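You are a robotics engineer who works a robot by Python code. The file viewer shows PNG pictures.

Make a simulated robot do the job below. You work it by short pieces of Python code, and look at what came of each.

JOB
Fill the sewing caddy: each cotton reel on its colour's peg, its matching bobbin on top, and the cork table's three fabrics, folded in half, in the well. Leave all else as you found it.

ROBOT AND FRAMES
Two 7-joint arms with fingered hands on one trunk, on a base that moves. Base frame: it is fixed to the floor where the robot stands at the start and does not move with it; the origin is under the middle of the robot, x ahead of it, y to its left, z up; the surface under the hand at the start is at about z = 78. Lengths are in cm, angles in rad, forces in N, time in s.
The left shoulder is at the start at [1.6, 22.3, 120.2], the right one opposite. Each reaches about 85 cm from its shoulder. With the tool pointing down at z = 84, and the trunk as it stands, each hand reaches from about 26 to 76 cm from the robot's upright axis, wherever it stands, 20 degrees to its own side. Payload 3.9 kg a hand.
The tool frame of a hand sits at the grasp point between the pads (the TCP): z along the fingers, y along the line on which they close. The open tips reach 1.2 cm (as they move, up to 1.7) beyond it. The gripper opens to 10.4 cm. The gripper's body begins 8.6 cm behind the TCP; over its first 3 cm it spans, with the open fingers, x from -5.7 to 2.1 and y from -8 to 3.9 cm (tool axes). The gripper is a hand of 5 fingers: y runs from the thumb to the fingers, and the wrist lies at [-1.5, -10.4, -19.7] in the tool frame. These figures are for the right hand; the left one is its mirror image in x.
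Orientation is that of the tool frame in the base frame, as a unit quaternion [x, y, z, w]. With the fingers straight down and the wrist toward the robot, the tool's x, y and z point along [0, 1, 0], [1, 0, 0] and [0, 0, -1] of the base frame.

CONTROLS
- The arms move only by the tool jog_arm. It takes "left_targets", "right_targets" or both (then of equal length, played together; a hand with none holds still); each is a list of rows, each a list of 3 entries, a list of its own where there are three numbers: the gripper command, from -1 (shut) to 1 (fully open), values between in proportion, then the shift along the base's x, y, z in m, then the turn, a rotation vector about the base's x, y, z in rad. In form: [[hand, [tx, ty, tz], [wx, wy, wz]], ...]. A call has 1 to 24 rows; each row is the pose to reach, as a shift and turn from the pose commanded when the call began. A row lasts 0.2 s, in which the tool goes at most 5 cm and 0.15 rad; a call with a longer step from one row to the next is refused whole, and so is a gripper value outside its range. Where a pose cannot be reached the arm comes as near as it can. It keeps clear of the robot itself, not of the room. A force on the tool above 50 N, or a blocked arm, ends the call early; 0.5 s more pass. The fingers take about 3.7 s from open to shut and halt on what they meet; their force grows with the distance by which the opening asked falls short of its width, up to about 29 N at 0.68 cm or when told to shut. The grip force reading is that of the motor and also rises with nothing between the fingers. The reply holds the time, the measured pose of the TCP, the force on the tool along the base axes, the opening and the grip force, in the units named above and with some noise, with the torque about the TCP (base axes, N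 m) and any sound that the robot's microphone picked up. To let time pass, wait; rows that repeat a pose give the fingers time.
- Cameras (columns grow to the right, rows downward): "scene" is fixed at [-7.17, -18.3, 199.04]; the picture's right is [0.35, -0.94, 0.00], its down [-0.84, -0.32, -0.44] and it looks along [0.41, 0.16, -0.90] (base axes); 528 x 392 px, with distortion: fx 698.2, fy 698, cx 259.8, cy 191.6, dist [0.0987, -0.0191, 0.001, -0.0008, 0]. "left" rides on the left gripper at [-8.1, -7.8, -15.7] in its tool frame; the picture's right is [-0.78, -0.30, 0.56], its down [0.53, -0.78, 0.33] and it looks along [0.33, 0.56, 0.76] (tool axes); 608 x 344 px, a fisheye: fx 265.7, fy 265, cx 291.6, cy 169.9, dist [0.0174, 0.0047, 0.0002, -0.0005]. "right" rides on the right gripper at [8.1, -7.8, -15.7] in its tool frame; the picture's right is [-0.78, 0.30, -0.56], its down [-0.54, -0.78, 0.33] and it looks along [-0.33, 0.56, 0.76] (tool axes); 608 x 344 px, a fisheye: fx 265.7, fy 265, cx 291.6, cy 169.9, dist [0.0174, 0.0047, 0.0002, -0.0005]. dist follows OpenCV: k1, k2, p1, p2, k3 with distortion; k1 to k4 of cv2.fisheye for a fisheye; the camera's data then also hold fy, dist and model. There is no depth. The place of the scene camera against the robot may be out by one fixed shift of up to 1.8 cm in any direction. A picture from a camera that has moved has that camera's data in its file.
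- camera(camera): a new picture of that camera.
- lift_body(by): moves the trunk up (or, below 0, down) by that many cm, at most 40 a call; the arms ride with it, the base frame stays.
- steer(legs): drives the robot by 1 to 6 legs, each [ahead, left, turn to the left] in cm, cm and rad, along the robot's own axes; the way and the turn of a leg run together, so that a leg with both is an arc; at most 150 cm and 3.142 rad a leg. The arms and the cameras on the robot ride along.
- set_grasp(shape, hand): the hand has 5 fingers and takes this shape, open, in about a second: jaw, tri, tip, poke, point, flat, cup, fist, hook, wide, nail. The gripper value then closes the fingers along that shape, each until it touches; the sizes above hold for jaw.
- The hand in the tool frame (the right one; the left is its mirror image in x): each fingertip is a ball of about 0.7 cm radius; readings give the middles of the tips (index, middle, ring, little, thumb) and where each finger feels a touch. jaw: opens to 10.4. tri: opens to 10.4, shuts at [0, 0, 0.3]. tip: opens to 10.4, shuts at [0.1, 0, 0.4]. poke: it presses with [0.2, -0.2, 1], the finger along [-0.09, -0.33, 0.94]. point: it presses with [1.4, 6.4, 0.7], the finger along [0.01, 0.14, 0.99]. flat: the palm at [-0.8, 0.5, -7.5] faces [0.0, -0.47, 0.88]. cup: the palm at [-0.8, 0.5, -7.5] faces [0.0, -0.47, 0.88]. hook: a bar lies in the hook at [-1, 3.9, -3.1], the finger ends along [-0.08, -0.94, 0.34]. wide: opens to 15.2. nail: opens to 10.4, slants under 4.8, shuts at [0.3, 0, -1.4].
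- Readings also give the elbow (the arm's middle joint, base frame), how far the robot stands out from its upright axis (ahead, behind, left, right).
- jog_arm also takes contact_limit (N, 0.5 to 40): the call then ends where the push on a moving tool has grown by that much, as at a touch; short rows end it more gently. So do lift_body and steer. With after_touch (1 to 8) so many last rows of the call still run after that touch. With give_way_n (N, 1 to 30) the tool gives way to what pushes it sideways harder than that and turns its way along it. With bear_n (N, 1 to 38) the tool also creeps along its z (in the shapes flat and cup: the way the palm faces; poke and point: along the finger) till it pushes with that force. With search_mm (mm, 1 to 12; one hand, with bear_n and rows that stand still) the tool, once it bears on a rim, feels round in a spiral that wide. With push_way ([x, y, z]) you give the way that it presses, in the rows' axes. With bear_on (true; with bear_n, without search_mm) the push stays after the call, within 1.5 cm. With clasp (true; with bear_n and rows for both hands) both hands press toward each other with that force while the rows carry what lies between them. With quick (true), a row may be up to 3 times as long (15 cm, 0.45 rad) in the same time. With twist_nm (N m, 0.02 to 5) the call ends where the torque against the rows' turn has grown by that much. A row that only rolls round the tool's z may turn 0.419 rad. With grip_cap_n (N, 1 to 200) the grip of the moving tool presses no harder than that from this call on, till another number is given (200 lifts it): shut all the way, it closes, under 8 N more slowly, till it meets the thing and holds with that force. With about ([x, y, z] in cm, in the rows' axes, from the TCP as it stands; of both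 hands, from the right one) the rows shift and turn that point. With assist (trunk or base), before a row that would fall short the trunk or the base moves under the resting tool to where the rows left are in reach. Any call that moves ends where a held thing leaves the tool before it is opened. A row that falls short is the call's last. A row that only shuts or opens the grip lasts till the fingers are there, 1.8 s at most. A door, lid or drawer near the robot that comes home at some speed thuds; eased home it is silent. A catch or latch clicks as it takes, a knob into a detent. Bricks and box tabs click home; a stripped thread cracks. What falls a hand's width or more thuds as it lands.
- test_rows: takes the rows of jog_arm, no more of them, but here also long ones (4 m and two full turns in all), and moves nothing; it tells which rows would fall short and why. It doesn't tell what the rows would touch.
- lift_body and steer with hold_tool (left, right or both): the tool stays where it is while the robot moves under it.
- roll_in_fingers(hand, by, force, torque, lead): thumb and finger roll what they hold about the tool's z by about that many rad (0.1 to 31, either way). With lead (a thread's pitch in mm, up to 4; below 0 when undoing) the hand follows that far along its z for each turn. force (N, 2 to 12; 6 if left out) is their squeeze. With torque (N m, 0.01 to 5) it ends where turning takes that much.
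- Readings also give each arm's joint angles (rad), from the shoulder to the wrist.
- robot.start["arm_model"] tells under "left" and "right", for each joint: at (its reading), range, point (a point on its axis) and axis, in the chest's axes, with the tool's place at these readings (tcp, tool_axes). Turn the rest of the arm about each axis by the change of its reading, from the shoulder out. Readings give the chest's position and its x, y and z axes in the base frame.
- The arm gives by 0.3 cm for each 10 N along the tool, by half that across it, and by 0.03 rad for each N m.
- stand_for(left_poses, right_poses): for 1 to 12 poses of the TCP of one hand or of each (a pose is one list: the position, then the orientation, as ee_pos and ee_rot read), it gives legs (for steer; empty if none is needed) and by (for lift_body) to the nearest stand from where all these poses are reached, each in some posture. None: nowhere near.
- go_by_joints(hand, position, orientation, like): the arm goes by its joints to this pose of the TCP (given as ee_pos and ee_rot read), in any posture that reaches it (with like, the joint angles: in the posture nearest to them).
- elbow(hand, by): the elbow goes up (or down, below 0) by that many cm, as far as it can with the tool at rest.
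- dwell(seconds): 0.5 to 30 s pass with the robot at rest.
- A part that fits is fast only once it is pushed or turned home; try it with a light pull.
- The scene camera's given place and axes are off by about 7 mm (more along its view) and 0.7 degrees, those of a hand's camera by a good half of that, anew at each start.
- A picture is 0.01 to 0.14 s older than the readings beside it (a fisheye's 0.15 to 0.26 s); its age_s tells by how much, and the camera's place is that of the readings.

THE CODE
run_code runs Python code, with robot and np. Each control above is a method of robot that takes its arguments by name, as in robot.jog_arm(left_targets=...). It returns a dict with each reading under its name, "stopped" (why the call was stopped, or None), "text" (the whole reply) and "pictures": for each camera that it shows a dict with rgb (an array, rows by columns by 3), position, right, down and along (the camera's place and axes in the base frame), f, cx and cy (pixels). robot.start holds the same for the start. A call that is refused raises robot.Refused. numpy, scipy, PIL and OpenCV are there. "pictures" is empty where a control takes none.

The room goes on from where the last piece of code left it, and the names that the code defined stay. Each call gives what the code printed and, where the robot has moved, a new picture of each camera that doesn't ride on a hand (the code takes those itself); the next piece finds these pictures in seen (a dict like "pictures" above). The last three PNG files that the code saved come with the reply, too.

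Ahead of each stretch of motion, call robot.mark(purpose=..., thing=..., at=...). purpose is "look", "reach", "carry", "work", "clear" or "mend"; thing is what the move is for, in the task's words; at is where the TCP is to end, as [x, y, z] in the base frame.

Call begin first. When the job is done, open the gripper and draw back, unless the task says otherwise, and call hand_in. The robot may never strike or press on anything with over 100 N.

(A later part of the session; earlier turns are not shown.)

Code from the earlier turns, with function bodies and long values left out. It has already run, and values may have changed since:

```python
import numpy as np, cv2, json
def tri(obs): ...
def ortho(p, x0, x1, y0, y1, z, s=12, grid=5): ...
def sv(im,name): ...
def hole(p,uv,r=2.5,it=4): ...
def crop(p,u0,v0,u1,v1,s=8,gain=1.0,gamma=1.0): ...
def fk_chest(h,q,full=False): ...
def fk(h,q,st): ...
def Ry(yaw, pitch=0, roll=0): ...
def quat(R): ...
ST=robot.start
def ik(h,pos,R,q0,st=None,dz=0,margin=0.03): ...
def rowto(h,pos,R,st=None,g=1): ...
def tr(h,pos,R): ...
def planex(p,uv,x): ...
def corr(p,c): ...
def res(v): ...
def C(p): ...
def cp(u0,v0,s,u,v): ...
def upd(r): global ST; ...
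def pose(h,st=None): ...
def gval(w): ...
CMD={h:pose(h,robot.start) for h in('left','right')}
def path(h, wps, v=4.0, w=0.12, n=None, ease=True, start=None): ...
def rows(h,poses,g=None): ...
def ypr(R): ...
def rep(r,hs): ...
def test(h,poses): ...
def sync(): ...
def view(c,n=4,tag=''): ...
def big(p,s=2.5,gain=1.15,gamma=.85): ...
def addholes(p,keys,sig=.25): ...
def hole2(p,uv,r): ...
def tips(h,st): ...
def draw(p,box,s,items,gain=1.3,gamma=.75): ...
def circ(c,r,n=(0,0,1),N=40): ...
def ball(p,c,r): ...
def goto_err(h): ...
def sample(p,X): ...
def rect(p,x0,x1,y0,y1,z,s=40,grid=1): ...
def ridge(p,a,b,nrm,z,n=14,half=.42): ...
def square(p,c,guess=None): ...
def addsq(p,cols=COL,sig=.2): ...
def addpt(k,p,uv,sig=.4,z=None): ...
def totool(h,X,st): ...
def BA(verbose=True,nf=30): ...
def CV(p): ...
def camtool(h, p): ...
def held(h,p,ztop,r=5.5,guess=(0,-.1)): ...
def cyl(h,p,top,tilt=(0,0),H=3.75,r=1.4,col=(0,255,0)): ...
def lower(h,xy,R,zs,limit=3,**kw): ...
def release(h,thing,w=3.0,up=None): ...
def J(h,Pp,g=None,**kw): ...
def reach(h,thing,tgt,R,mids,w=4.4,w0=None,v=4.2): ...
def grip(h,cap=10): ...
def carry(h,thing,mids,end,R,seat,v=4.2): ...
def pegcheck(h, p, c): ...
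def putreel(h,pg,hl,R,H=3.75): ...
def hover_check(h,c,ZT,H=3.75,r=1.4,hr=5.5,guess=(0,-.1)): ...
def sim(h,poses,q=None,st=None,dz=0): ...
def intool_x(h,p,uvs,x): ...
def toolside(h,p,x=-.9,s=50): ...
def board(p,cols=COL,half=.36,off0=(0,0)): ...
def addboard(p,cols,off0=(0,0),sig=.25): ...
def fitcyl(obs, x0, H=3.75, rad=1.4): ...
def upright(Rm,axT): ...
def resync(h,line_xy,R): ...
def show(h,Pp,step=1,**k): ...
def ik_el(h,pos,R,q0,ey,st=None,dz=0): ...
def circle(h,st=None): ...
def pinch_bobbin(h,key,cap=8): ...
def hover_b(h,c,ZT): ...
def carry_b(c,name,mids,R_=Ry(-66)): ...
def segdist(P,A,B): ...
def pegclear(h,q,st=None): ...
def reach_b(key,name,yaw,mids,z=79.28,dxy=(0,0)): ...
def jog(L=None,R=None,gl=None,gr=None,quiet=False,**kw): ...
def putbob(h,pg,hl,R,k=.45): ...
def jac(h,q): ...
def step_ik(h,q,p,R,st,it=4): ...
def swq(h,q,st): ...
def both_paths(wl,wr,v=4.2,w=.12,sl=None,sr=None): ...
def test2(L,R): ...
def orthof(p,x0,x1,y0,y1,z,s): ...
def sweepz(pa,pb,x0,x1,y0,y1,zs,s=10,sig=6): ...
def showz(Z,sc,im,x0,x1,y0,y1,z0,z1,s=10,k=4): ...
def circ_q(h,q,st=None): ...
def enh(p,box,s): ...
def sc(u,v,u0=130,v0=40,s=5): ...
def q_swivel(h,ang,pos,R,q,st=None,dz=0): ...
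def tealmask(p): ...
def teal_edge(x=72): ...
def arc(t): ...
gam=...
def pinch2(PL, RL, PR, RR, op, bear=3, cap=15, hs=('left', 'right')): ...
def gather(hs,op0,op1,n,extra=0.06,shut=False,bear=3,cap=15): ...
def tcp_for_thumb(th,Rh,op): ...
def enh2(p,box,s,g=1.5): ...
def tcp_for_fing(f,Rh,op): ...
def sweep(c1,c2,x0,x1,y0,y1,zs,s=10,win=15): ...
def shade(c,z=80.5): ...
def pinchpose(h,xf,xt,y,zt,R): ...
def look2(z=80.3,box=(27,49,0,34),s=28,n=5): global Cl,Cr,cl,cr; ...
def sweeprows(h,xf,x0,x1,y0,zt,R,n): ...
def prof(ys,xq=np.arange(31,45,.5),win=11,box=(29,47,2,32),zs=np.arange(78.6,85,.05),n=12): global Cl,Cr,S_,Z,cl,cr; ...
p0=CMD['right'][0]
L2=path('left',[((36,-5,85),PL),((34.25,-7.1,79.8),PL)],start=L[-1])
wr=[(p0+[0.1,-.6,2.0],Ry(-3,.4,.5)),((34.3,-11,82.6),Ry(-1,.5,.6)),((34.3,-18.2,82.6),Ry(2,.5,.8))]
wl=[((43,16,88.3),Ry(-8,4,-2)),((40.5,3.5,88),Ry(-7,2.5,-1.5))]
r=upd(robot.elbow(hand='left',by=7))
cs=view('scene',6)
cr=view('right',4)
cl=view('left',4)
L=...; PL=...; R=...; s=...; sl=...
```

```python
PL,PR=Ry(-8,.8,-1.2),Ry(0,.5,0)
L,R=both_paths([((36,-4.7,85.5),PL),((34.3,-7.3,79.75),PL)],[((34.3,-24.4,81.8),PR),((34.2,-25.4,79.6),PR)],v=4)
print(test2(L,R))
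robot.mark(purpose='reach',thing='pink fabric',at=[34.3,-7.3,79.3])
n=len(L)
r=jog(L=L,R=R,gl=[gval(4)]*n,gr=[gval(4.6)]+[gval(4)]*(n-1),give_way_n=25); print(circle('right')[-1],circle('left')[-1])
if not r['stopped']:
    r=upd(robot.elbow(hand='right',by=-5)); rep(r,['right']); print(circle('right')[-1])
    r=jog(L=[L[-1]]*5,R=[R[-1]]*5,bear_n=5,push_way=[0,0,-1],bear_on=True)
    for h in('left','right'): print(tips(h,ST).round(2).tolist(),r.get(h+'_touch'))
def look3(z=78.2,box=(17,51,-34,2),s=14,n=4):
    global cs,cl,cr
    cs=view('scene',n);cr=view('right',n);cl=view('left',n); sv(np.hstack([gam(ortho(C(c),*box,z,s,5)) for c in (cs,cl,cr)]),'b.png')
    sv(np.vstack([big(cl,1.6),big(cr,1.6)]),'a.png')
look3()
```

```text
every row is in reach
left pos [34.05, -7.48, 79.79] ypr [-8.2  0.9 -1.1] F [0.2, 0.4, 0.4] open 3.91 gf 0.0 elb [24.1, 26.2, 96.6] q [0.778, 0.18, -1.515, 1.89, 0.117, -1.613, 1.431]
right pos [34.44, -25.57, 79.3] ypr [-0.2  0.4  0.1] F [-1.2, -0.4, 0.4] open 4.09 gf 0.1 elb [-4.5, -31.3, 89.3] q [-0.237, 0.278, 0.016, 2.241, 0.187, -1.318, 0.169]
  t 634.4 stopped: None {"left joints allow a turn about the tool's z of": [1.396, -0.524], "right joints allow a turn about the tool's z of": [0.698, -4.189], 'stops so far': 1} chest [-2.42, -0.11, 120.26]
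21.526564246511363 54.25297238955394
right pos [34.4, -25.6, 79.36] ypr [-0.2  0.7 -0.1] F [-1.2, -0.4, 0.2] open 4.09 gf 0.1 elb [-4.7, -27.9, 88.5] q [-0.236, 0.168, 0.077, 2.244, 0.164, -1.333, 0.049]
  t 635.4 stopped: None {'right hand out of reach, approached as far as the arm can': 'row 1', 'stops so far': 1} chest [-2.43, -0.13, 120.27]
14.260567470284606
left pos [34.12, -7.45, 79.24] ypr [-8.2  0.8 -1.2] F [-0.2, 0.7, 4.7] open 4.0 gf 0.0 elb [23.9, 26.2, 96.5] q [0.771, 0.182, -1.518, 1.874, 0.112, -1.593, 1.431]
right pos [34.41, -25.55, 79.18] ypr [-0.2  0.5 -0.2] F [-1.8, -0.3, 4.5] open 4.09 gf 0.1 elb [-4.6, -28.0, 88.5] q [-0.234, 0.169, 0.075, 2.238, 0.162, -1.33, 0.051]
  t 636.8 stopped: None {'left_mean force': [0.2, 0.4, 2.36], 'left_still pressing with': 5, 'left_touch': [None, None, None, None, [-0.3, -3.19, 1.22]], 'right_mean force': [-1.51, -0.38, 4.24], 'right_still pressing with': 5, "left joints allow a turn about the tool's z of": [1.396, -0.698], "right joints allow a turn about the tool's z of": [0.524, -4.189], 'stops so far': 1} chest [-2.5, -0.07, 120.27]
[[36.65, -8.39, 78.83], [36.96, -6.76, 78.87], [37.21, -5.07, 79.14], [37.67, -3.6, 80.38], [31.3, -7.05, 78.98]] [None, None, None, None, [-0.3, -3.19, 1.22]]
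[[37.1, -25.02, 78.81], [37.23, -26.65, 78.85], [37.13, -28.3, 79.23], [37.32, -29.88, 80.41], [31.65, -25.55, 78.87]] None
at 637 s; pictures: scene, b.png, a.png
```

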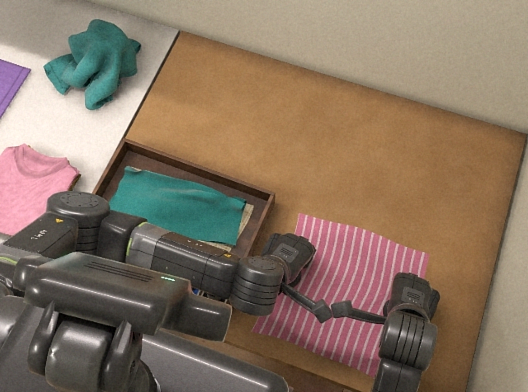

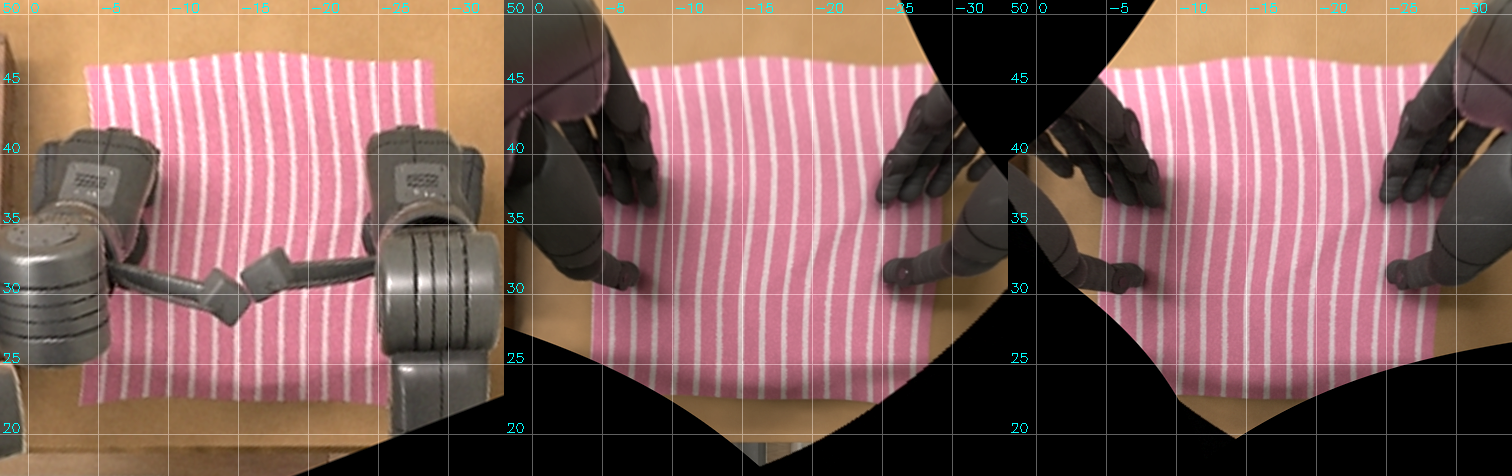

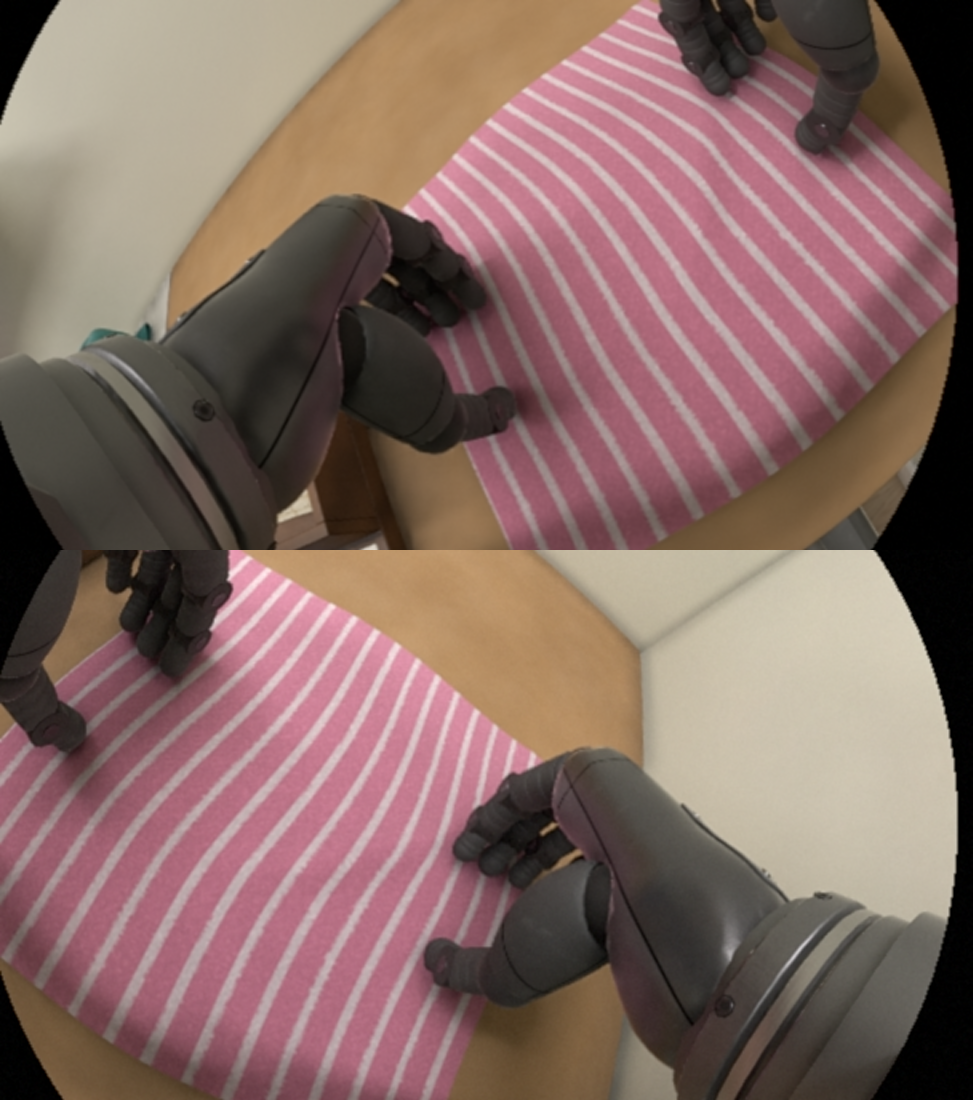

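```python
pl0,Rl0=CMD['left']; pr0,Rr0=CMD['right']
robot.mark(purpose='work',thing='pink fabric',at=pl0.round(1).tolist())
r=jog(L=[(pl0-[0,0,.06],Rl0)]*3,R=[(pr0-[0,0,.06],Rr0)]*3,gl=-1,gr=-1,grip_cap_n=15,give_way_n=30)
for h in('left','right'): print(tips(h,ST).round(2).tolist(),r.get(h+'_touch'))
look3()
```

```text
left pos [34.12, -7.49, 79.22] ypr [-8.2  1.1 -1.2] F [0.2, -0.8, 6.2] open 0.0 gf 15.2 elb [23.9, 26.2, 96.4] q [0.77, 0.18, -1.52, 1.874, 0.105, -1.593, 1.433]
right pos [34.45, -25.51, 79.14] ypr [-0.2  0.9 -0.2] F [-1.0, -0.2, 3.8] open 0.0 gf 15.5 elb [-4.7, -27.9, 88.49] q [-0.237, 0.168, 0.073, 2.238, 0.161, -1.321, 0.049]
  t 640.0 stopped: None {'left_mean force': [-0.16, -0.17, 5.64], 'right_mean force': [-0.77, 0.28, 3.9], "left joints allow a turn about the tool's z of": [1.396, -0.698], "right joints allow a turn about the tool's z of": [0.524, -4.189], 'stops so far': 1} chest [-2.5, -0.05, 120.28]
[[33.91, -8.42, 78.93], [34.19, -6.47, 78.82], [34.58, -4.79, 79.05], [34.87, -3.26, 80.34], [32.8, -7.48, 78.91]] None
[[33.87, -24.6, 79.07], [34.34, -26.65, 78.89], [34.46, -28.34, 79.15], [34.59, -29.78, 80.25], [33.51, -25.7, 79.0]] None
at 640 s; pictures: scene, b.png, a.png
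```

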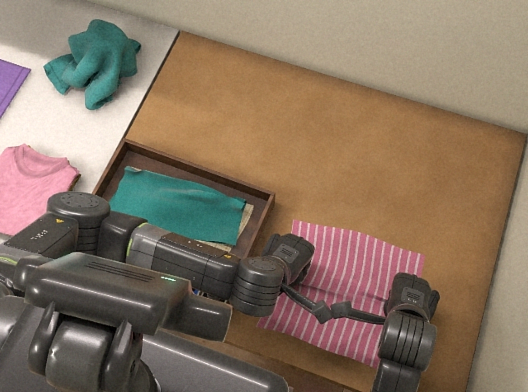

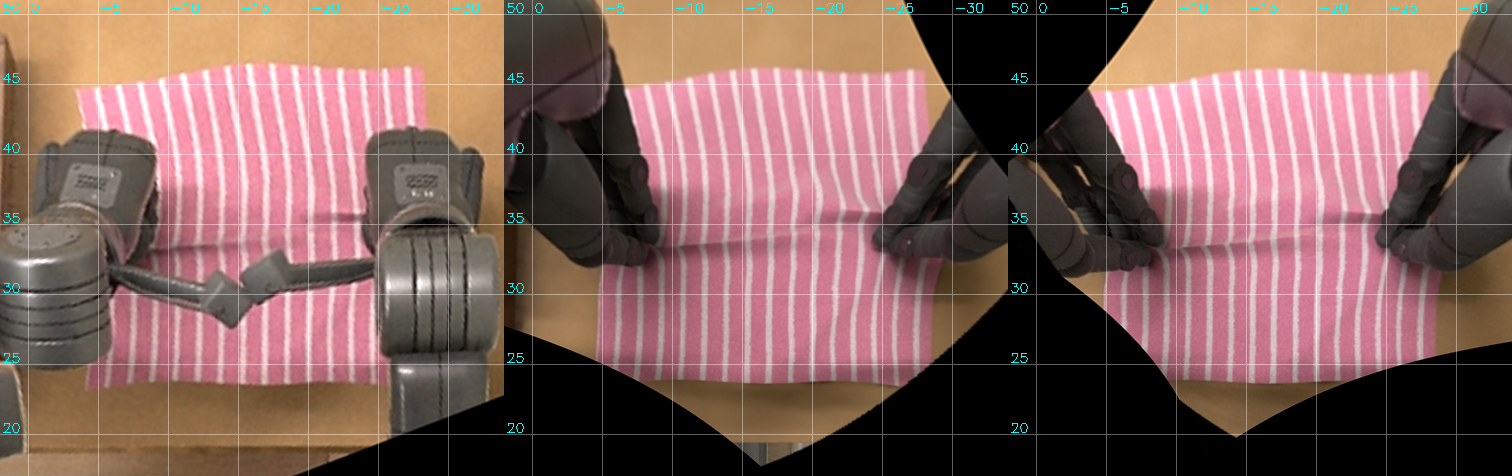

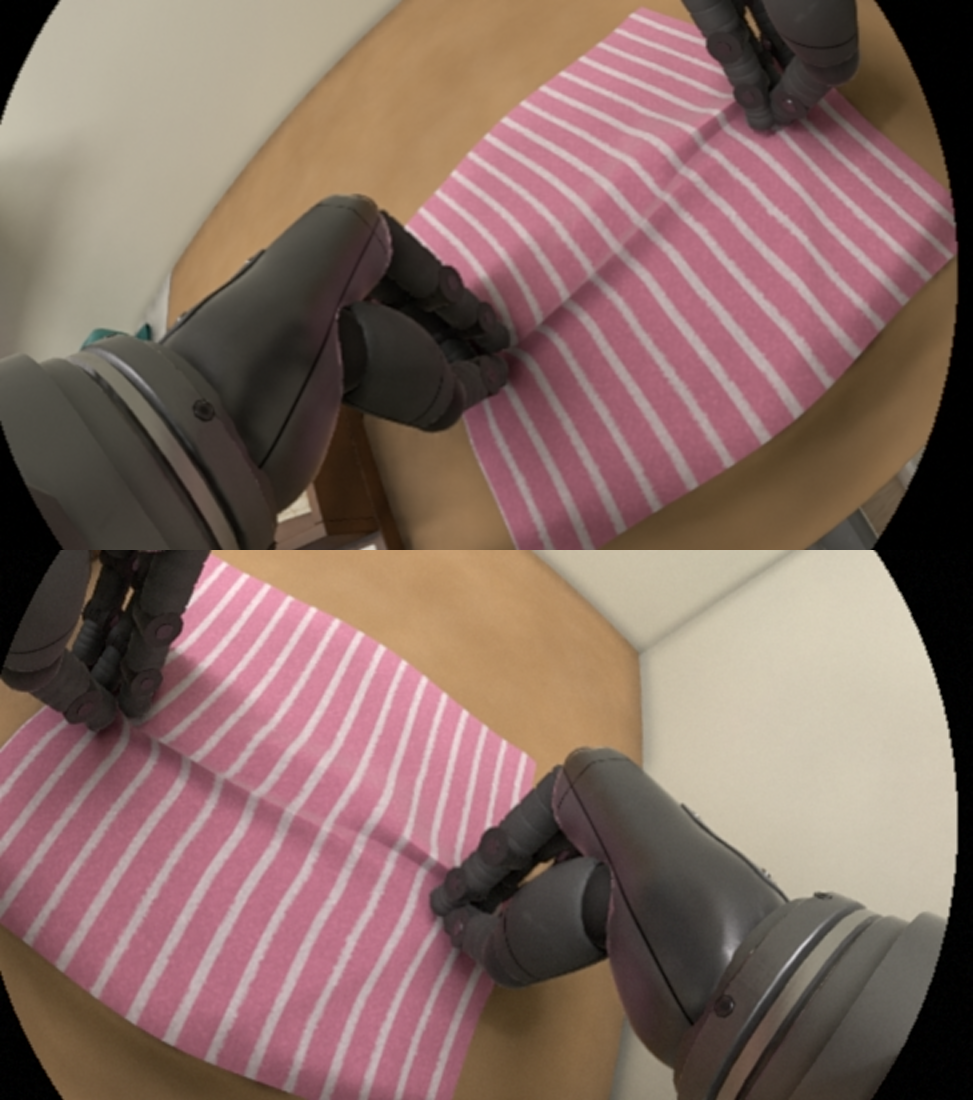

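```python
RD_=Ry(0,-6,0)
tp=tcp_for_fing((37.55,-25.6,79.2),RD_,3.0); print(tp)
p0=CMD['right'][0]
Pp=[(p0+[-.1,0,.7],Rr0),(p0+[-.1,0,1.7],Ry(0,-1,0)),(p0+[.1,0,2.5],Ry(0,-3,0)),(p0+[.5,0,2.8],Ry(0,-5,0)),(tp+[0,0,2.0],RD_),(tp+[0,0,1.3],RD_),(tp+[0,0,.5],RD_),(tp,RD_)]
g=[gval(w) for w in (.6,1.1,1.6,2.1,2.6,3,3,3)]
s=sim('right',Pp); print([round(a[0][1],1) for a in s])
robot.mark(purpose='mend',thing='pink fabric',at=tp.round(1).tolist())
r=jog(R=Pp,gr=g,give_way_n=30); print(tips('right',ST).round(2).tolist())
if not r['stopped']:
    r=jog(R=[CMD['right']]*5,bear_n=5,push_way=[0,0,-1],bear_on=True); print(tips('right',ST).round(2).tolist())
look3()
```

```text
[ 35.40386322 -25.6         79.82777138]
[np.float64(-28.1), np.float64(-29.1), np.float64(-30.0), np.float64(-30.6), np.float64(-30.7), np.float64(-30.6), np.float64(-30.5), np.float64(-30.4)]
right pos [35.34, -25.57, 79.63] ypr [-0.2 -5.8  0.1] F [-1.3, -0.3, 0.5] open 2.82 gf 0.1 elb [-0.7, -28.5, 88.1] q [-0.112, 0.187, 0.056, 2.187, 0.18, -1.51, 0.068]
  t 642.2 stopped: None {'left_touch': [None, None, None, None, [-0.37, -1.7, 1.23]], "right joints allow a turn about the tool's z of": [0.873, -4.014], 'stops so far': 1} chest [-2.46, -0.11, 120.27]
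[[37.53, -25.01, 78.98], [37.42, -26.67, 79.04], [37.6, -28.35, 79.42], [37.86, -29.89, 80.58], [33.02, -25.64, 79.58]]
right pos [35.47, -25.59, 79.35] ypr [-0.3 -5.4  0.1] F [-0.8, -0.9, 4.9] open 2.85 gf 0.1 elb [-0.8, -28.5, 88.1] q [-0.117, 0.187, 0.056, 2.178, 0.178, -1.491, 0.066]
  t 643.3 stopped: None {'left_mean force': [-0.48, -0.66, 6.09], 'left_touch': [None, None, None, None, [-0.46, -1.75, 1.19]], 'right_mean force': [-0.96, -0.65, 2.76], 'right_still pressing with': 5, "right joints allow a turn about the tool's z of": [0.873, -4.014], 'stops so far': 1} chest [-2.49, -0.09, 120.28]
[[37.66, -25.03, 78.71], [37.55, -26.69, 78.77], [37.73, -28.37, 79.15], [37.97, -29.92, 80.31], [33.15, -25.66, 79.29]]
at 643 s; pictures: scene, b.png, a.png
```

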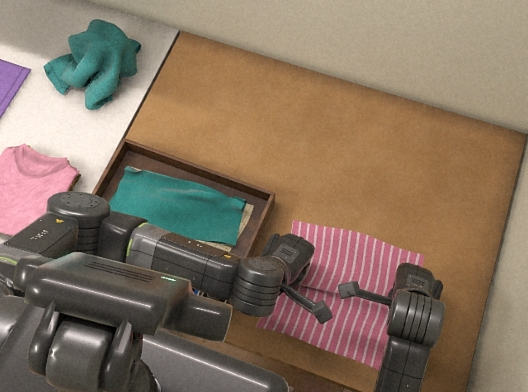

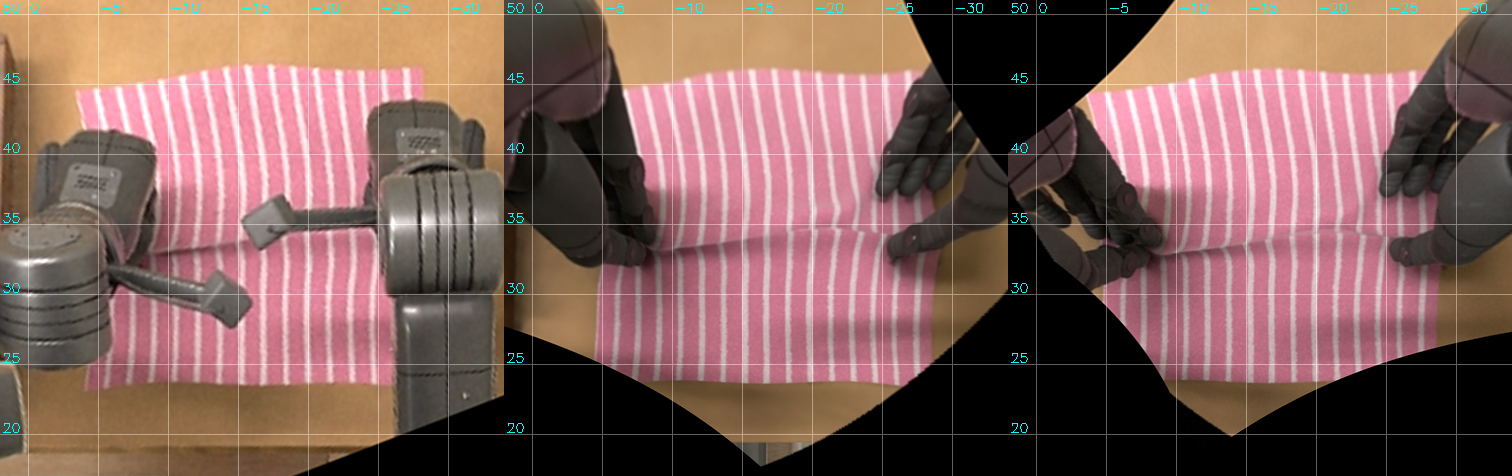

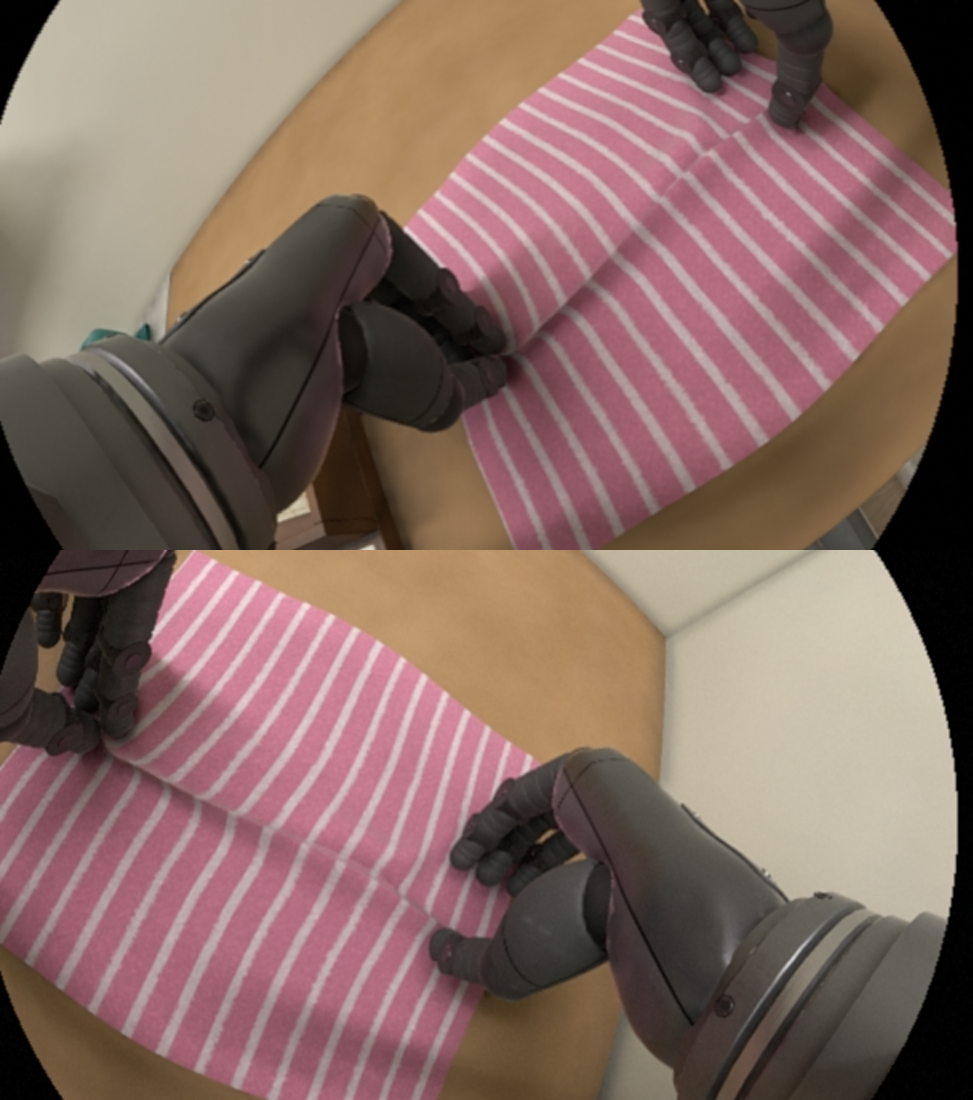

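```python
p0,R0_=CMD['right']
robot.mark(purpose='work',thing='pink fabric',at=(p0-[1.7,0,0]).round(1).tolist())
r=jog(R=[(p0-[d,0,0],R0_) for d in (.4,.9,1.4,1.7)],bear_n=5,push_way=[0,0,-1],bear_on=True); print(tips('right',ST).round(2).tolist())
look3()
sv(np.hstack([enh2(cl,(400,0,560,110),5,1.1),enh2(cr,(0,50,140,160),5,1.1)]),'c.png')
```

```text
right pos [33.81, -25.58, 79.35] ypr [-0.3 -5.3  0.1] F [1.1, -0.2, 3.7] open 2.94 gf 0.1 elb [-2.6, -28.5, 88.3] q [-0.171, 0.187, 0.065, 2.227, 0.182, -1.482, 0.068]
  t 644.7 stopped: None {'left_touch': [None, None, None, None, [-0.4, -1.71, 1.25]], 'right_still pressing with': 5, "right joints allow a turn about the tool's z of": [0.698, -4.014], 'stops so far': 1} chest [-2.46, -0.09, 120.27]
[[35.87, -25.01, 78.79], [35.89, -26.68, 78.77], [36.07, -28.36, 79.16], [36.31, -29.91, 80.32], [31.49, -25.65, 79.28]]
at 645 s; pictures: scene, b.png, a.png, c.png
```

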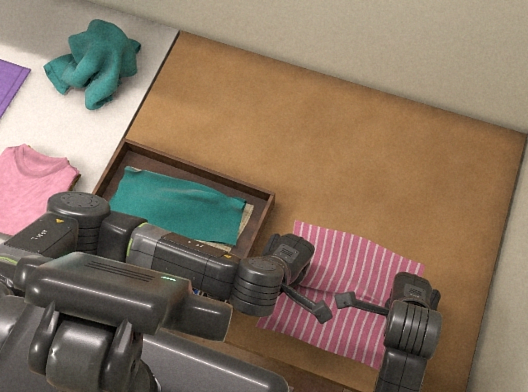

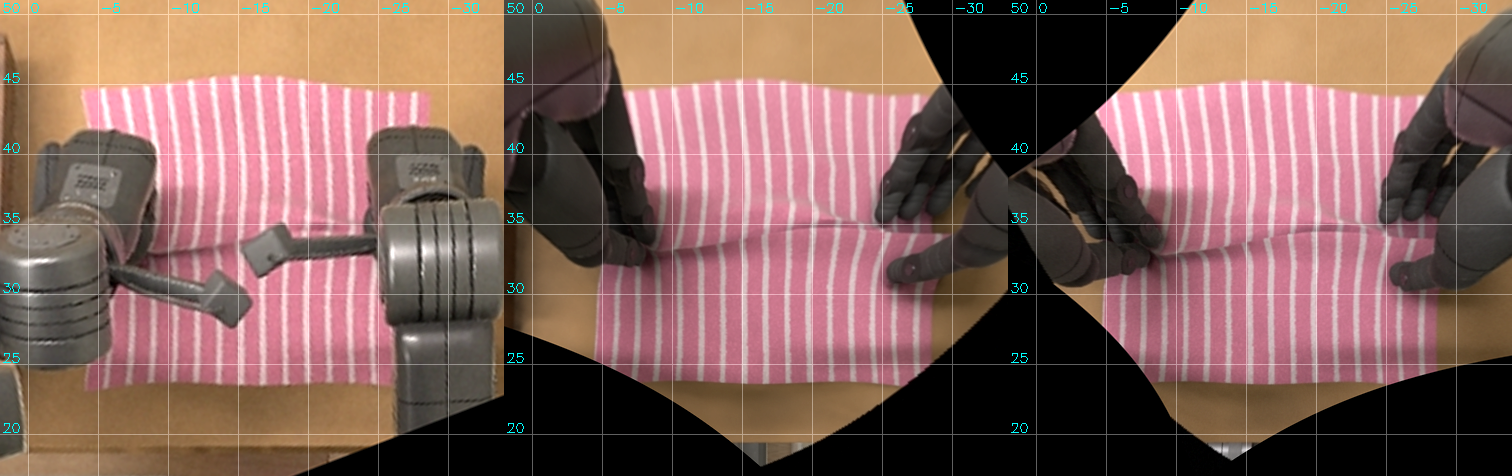

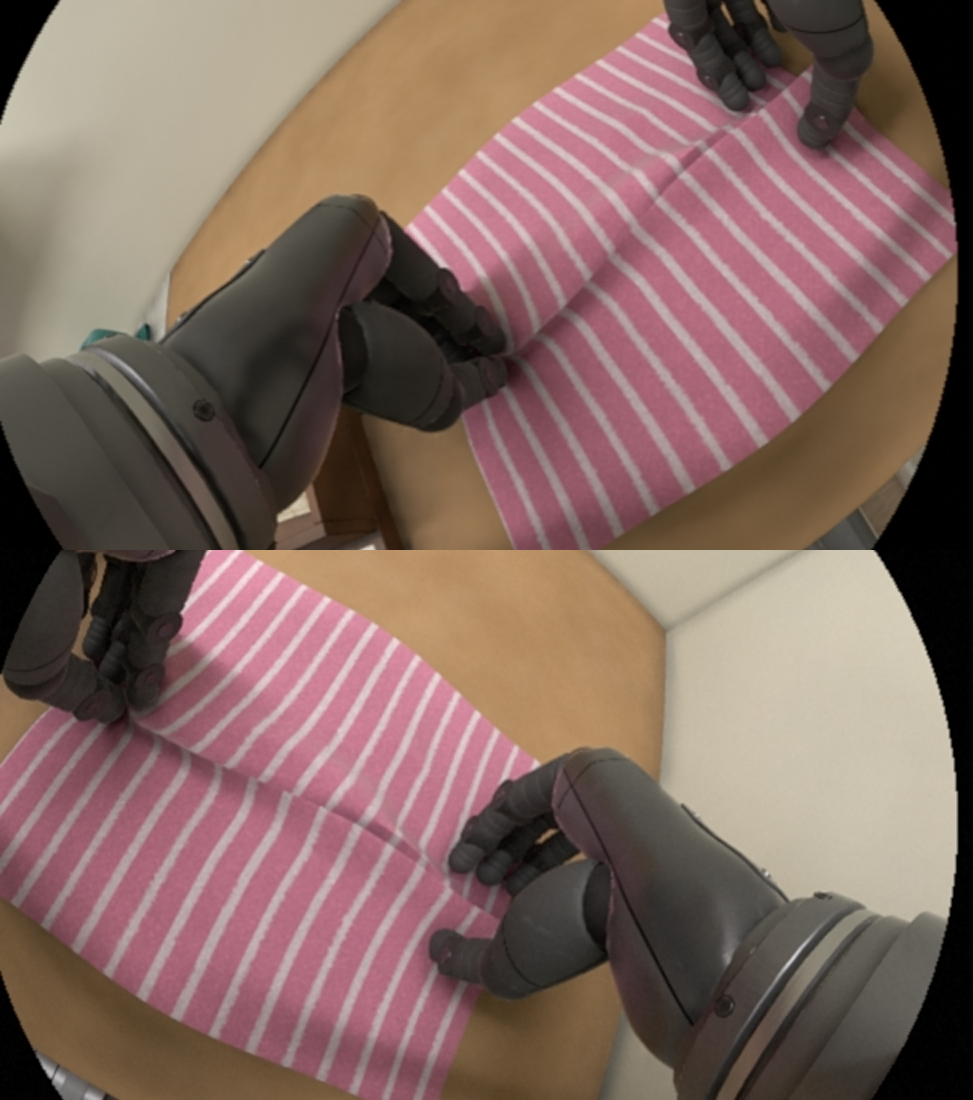

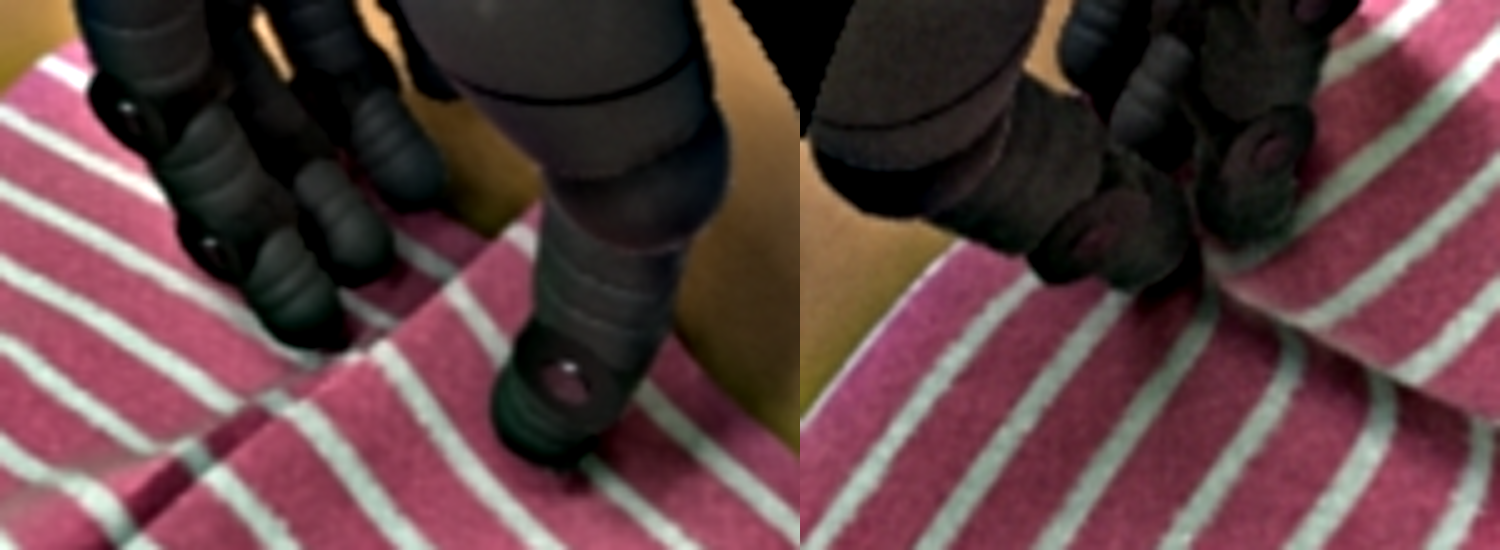

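```python
p0,R0_=CMD['right']
Pp=[(p0+[0,0,.12],Ry(0,-4,0)),(p0+[0,0,.2],Ry(0,-2,0)),(p0+[.05,0,.22],Ry(0,0,0)),(p0+[.1,0,.24],Ry(0,1,0))]; Pp+=[Pp[-1]]*2
robot.mark(purpose='work',thing='pink fabric',at=Pp[-1][0].round(1).tolist())
r=jog(R=Pp,gr=-1,grip_cap_n=15,give_way_n=30); print(tips('right',ST).round(2).tolist())
look3(); sv(np.hstack([enh2(cl,(400,0,560,110),5,1.1),enh2(cr,(0,50,140,160),5,1.1)]),'c.png')
if not r['stopped']:
    pl0,Rl0=pose('left'); CMD['left']=(pl0,Rl0); pr0,Rr0=CMD['right']
    L=[(pl0+[0,0,d],Rl0) for d in (.5,1.3,2.3,3.3)]; R=[(pr0+[0,0,d],Rr0) for d in (.3,1.0,2.0,3.0)]
    robot.mark(purpose='carry',thing='pink fabric',at=[33,26,83])
    r=jog(L=L,R=R,give_way_n=30); look3()
```

```text
right pos [33.75, -25.6, 79.37] ypr [0.3 0.7 0.2] F [-1.3, -0.3, 1.4] open 0.0 gf 15.0 elb [-5.3, -28.3, 88.7] q [-0.257, 0.18, 0.082, 2.258, 0.183, -1.326, 0.051]
  t 646.7 stopped: None {'left_mean force': [-0.4, -0.51, 6.03], 'left_touch': [None, None, None, None, [-0.41, -1.73, 1.18]], 'right_mean force': [-0.98, -0.12, 1.45], "right joints allow a turn about the tool's z of": [0.524, -4.189], 'stops so far': 1} chest [-2.49, -0.1, 120.27]
[[34.24, -24.98, 78.87], [34.17, -26.81, 78.95], [33.74, -28.33, 79.33], [33.93, -29.92, 80.57], [32.87, -25.57, 78.97]]
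left pos [34.17, -7.48, 82.21] ypr [-8.2  0.9 -1.1] F [0.2, 0.1, 0.1] open 0.0 gf 14.7 elb [24.6, 25.9, 97.1] q [0.798, 0.171, -1.477, 1.937, 0.145, -1.672, 1.405]
right pos [33.79, -25.63, 82.34] ypr [0.2 0.6 0.3] F [-1.5, 0.1, 0.1] open 0.0 gf 15.2 elb [-3.9, -28.8, 88.6] q [-0.215, 0.194, 0.093, 2.33, 0.201, -1.44, 0.066]
  t 654.5 stopped: None {"left joints allow a turn about the tool's z of": [4.363, -0.524], "right joints allow a turn about the tool's z of": [0.698, -4.189], 'stops so far': 1} chest [-2.42, -0.11, 120.27]
at 655 s; pictures: scene, c.png, b.png, a.png
```

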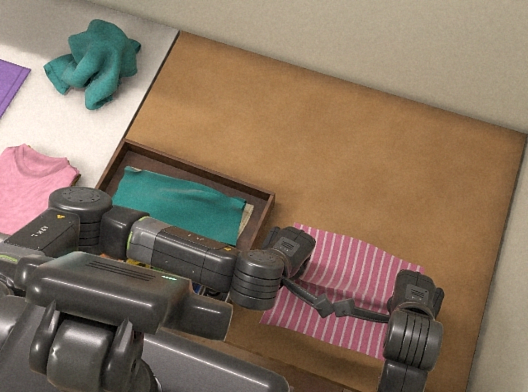

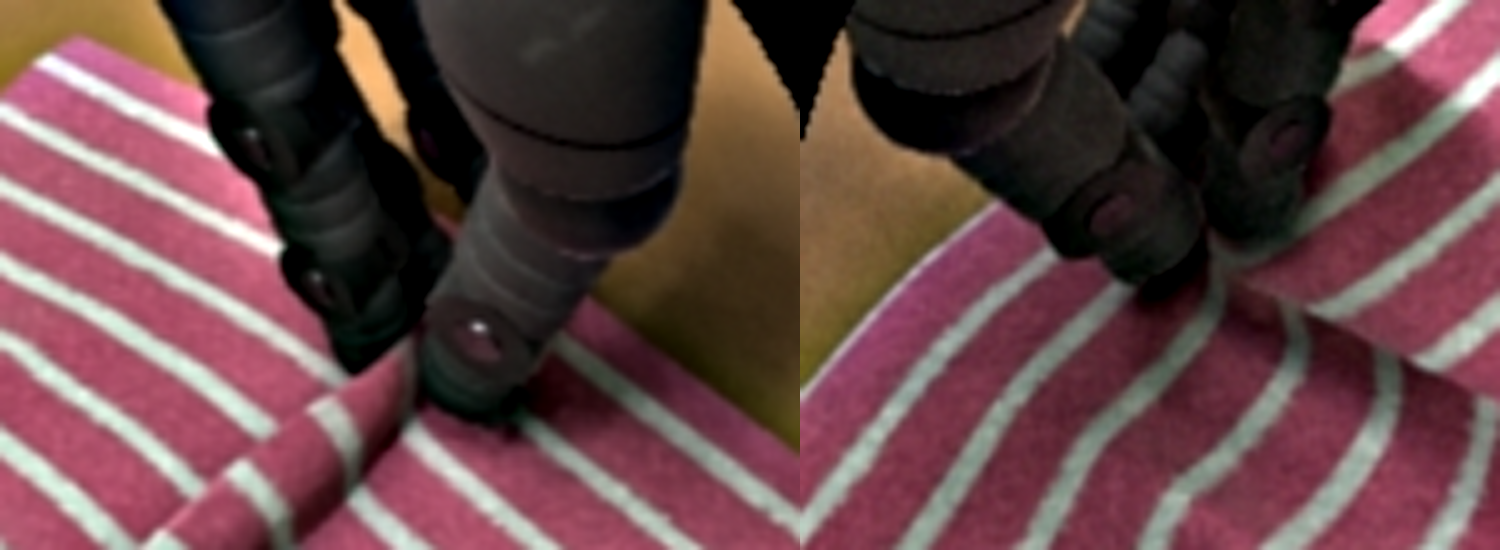

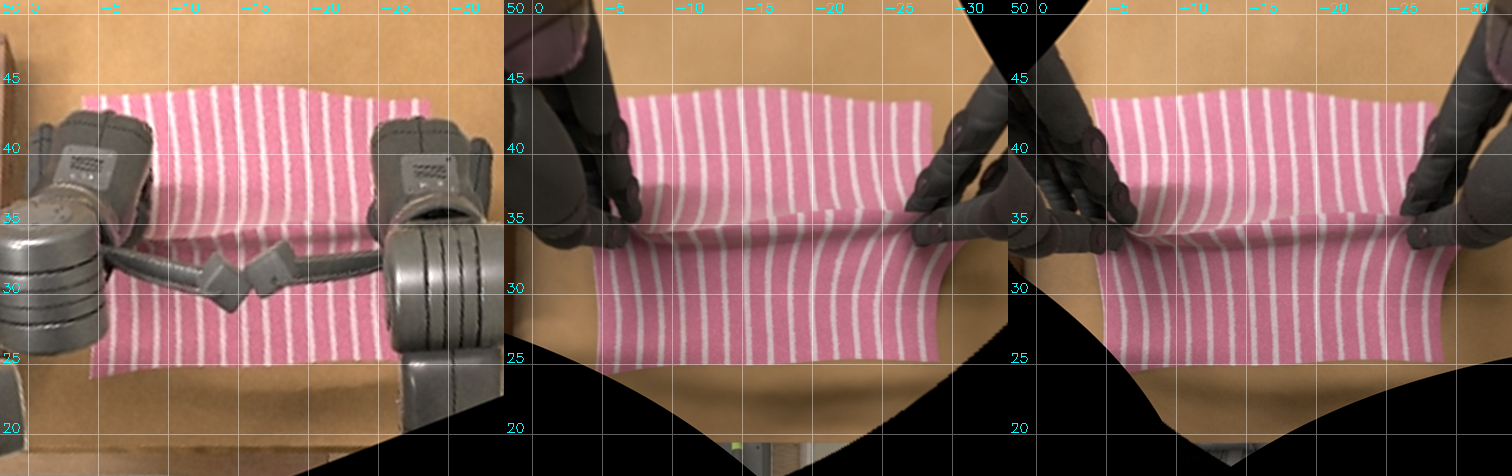

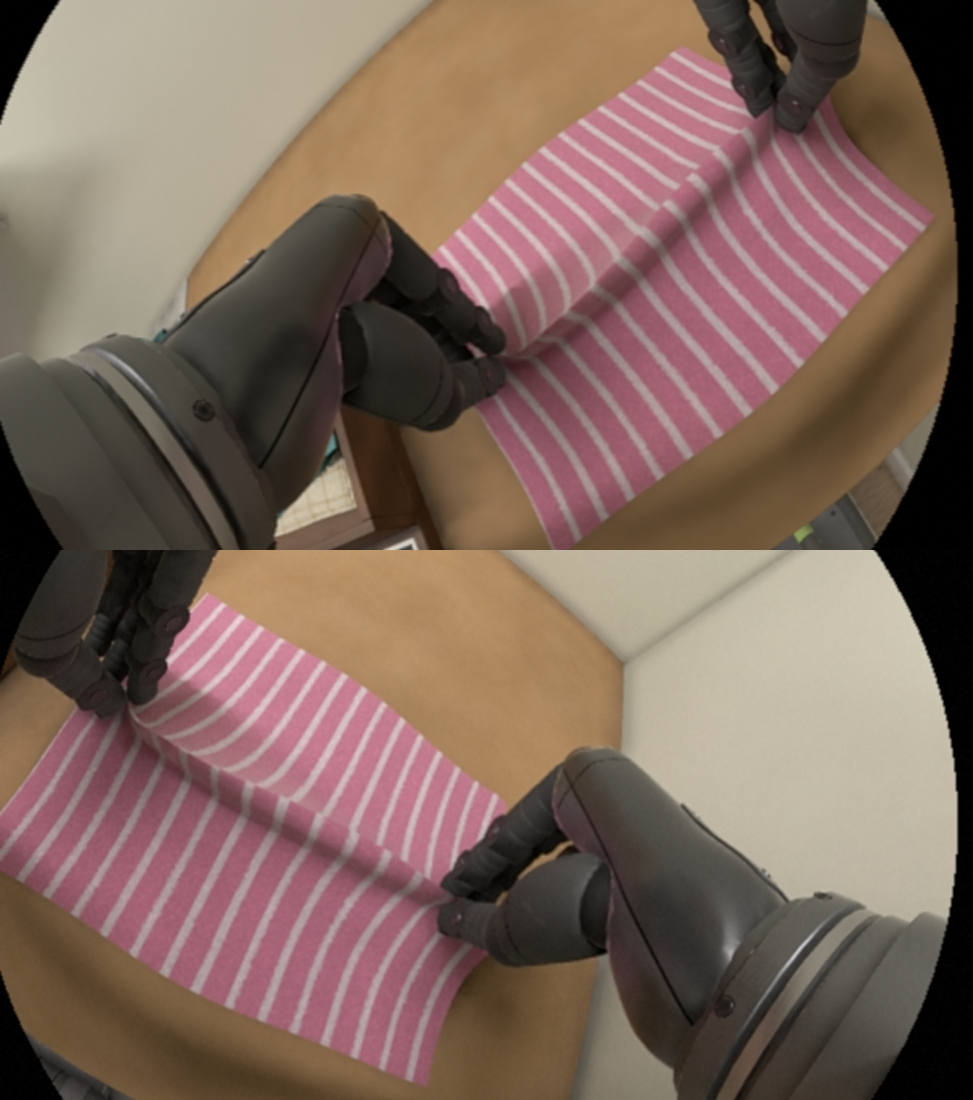

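```python
def both(wps):
    # wps: (x, yR, z, pitch, yawL, yawR)
    wl=[((x+.1,y+18.2,z),Ry(a,p,-1.5)) for x,y,z,p,a,b in wps]; wr=[((x,y,z),Ry(b,p,ro)) for (x,y,z,p,a,b),ro in zip(wps,np.linspace(.3,1.5,len(wps)))]
    return wl,wr
for name,wps in (('a',[(34.5,-24.6,87.5,1,-8,0),(36.5,-21.5,94,1,-8,0),(38.5,-13,96.5,0,-7,1),(38.5,-1,96.5,-2,-6,3),(35.5,7.8,96.3,-5,-5,5)]),
                 ('b',[(35.5,-23.6,87.5,3,-9,-2),(38.5,-21.0,94,6,-10,-3),(41,-13,96.5,5,-9,-2),(40,-1,96.5,0,-7,2),(35.5,7.8,96.3,-5,-5,5)])):
    L,R=both_paths(*both(wps),v=3.6); s=sim('right',R); sl=sim('left',L)
    print(name,len(L),test2(L,R)[:200]); print(' ',[round(float(a[0][1]),1) for a in s],[circ_q('right',a[2])[1] for a in s],'err',round(max(a[1] for a in s),2)); print(' ',[round(float(pegclear('left',a[2])),1) for a in sl],round(max(a[1] for a in sl),2),s[-1][2].round(2),sl[-1][2].round(2),[round(float(pegclear('right',a[2])),1) for a in s][-4:])
```

```text
a 14 every row is in reach
  [-28.9, -28.9, -28.6, -27.9, -26.3, -32.1, -33.8, -33.6, -32.3, -30.2, -27.6, -25.3, -23.0, -21.8] [15, 13, 12, 10, 9, 24, 33, 39, 43, 46, 47, 49, 52, 52] err 0.0
  [5.5, 6.7, 8.0, 9.3, 10.2, 11.1, 12.3, 13.2, 14.9, 16.7, 18.9, 21.3, 23.6, 24.7] 0.0 [ 1.02  0.04 -1.2   1.99  0.5  -2.01  1.36] [ 0.45  1.13 -0.42  2.4   0.92 -1.5   0.84] [24.8, 23.8, 23.1, 22.7]
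b 14 every row is in reach
  [-28.3, -27.5, -26.9, -26.2, -24.7, -22.9, -20.9, -19.0, -17.1, -15.3, -13.2, -10.6, -8.4, -8.4] [13, 11, 9, 7, 6, 5, 4, 4, 3, 3, 2, -1, -4, -3] err 0.66
  [5.7, 6.8, 8.1, 9.7, 11.0, 12.4, 13.4, 14.4, 16.0, 18.3, 20.8, 22.8, 24.8, 25.6] 0.0 [ 0.37 -0.4  -0.73  2.   -0.43 -2.01  0.44] [ 0.58  1.22 -0.59  2.4   0.94 -1.42  0.91] [13.8, 12.4, 11.9, 12.0]
at 655 s; pictures: scene
```

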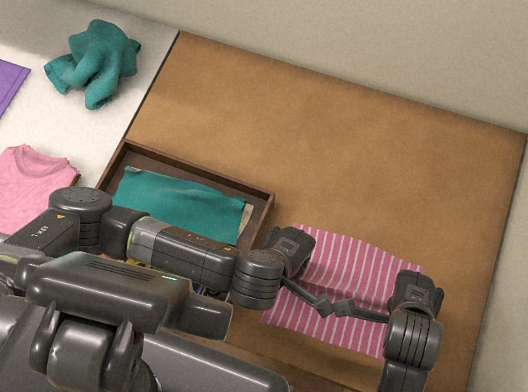

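```python
wps=[(35.5,-23.8,87.5,3.5,-9,-1.5),(38.3,-21.3,94,7,-9,-2),(40.5,-13,96.3,7.5,-8,0),(40,1.5,96.3,6,-6,4)]
L,R=both_paths(*both(wps),v=3.4); s=sim('right',R); sl=sim('left',L)
print(len(L),test2(L,R)[:200]); print([round(float(a[0][1]),1) for a in s],[round(float(a[2][5]),2) for a in s],[round(float(a[2][1]),2) for a in s],circ_q('right',s[-1][2]))
if min(a[0][1] for a in s)>-30 and min(a[2][5] for a in s)>-1.97 and test2(L,R).startswith('every'):
    robot.mark(purpose='carry',thing='pink fabric',at=[44,7.8,84])
    r=jog(L=L,R=R,give_way_n=30); print(circle('right')[-1],circle('left')[-1])
    cs=view('scene',6);cr=view('right',4);cl=view('left',4); sv(np.vstack([big(cl,1.6),big(cr,1.6)]),'a.png'); sv(crop(cs,80,110,340,330,4,1.15,.85),'b.png')
```

```text
12 every row is in reach
[-28.4, -27.8, -27.3, -26.7, -25.3, -23.6, -21.8, -20.0, -18.2, -16.5, -14.8, -14.0] [-1.49, -1.59, -1.68, -1.77, -1.83, -1.86, -1.87, -1.87, -1.87, -1.87, -1.87, -1.87] [0.18, 0.16, 0.15, 0.13, 0.1, 0.05, -0.0, -0.05, -0.1, -0.15, -0.2, -0.22] (np.float64(-31.3), 2)
left pos [40.38, 17.25, 95.99] ypr [-6.6  6.  -1.4] F [0.6, -0.9, -0.1] open 0.0 gf 14.8 elb [17.4, 47.6, 106.6] q [0.82, 0.932, -0.934, 2.381, 0.585, -1.491, 1.073]
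right pos [40.27, -1.22, 95.86] ypr [3.5 6.  0.6] F [-1.2, 1.5, 0.2] open 0.0 gf 15.5 elb [13.6, -15.6, 90.5] q [0.353, -0.171, -0.604, 2.183, -0.339, -1.874, 0.367]
  t 658.1 stopped: stopped in row 12 (right hand): the arm was blocked (upper arm on the robot's body); the commanded pose is now the measured one {"left joints allow a turn about the tool's z of": [4.189, -1.571], "right joints allow a turn about the tool's z of": [0.0, -4.363], 'the right upper arm leant on something, up to 56 N': '', 'hardest press of base, trunk or arm so far': '50 N', 'stops so far': 2, 'stopped in row 12 (right hand)': "the arm was blocked (upper arm on the robot's body); the commanded pose is now the measured one"} chest [-2.34, 0.13, 120.28]
3.109555587836645 68.30589294592481
at 666 s; hardest press of base, trunk or arm so far: 50 N; pictures: scene, a.png, b.png
```

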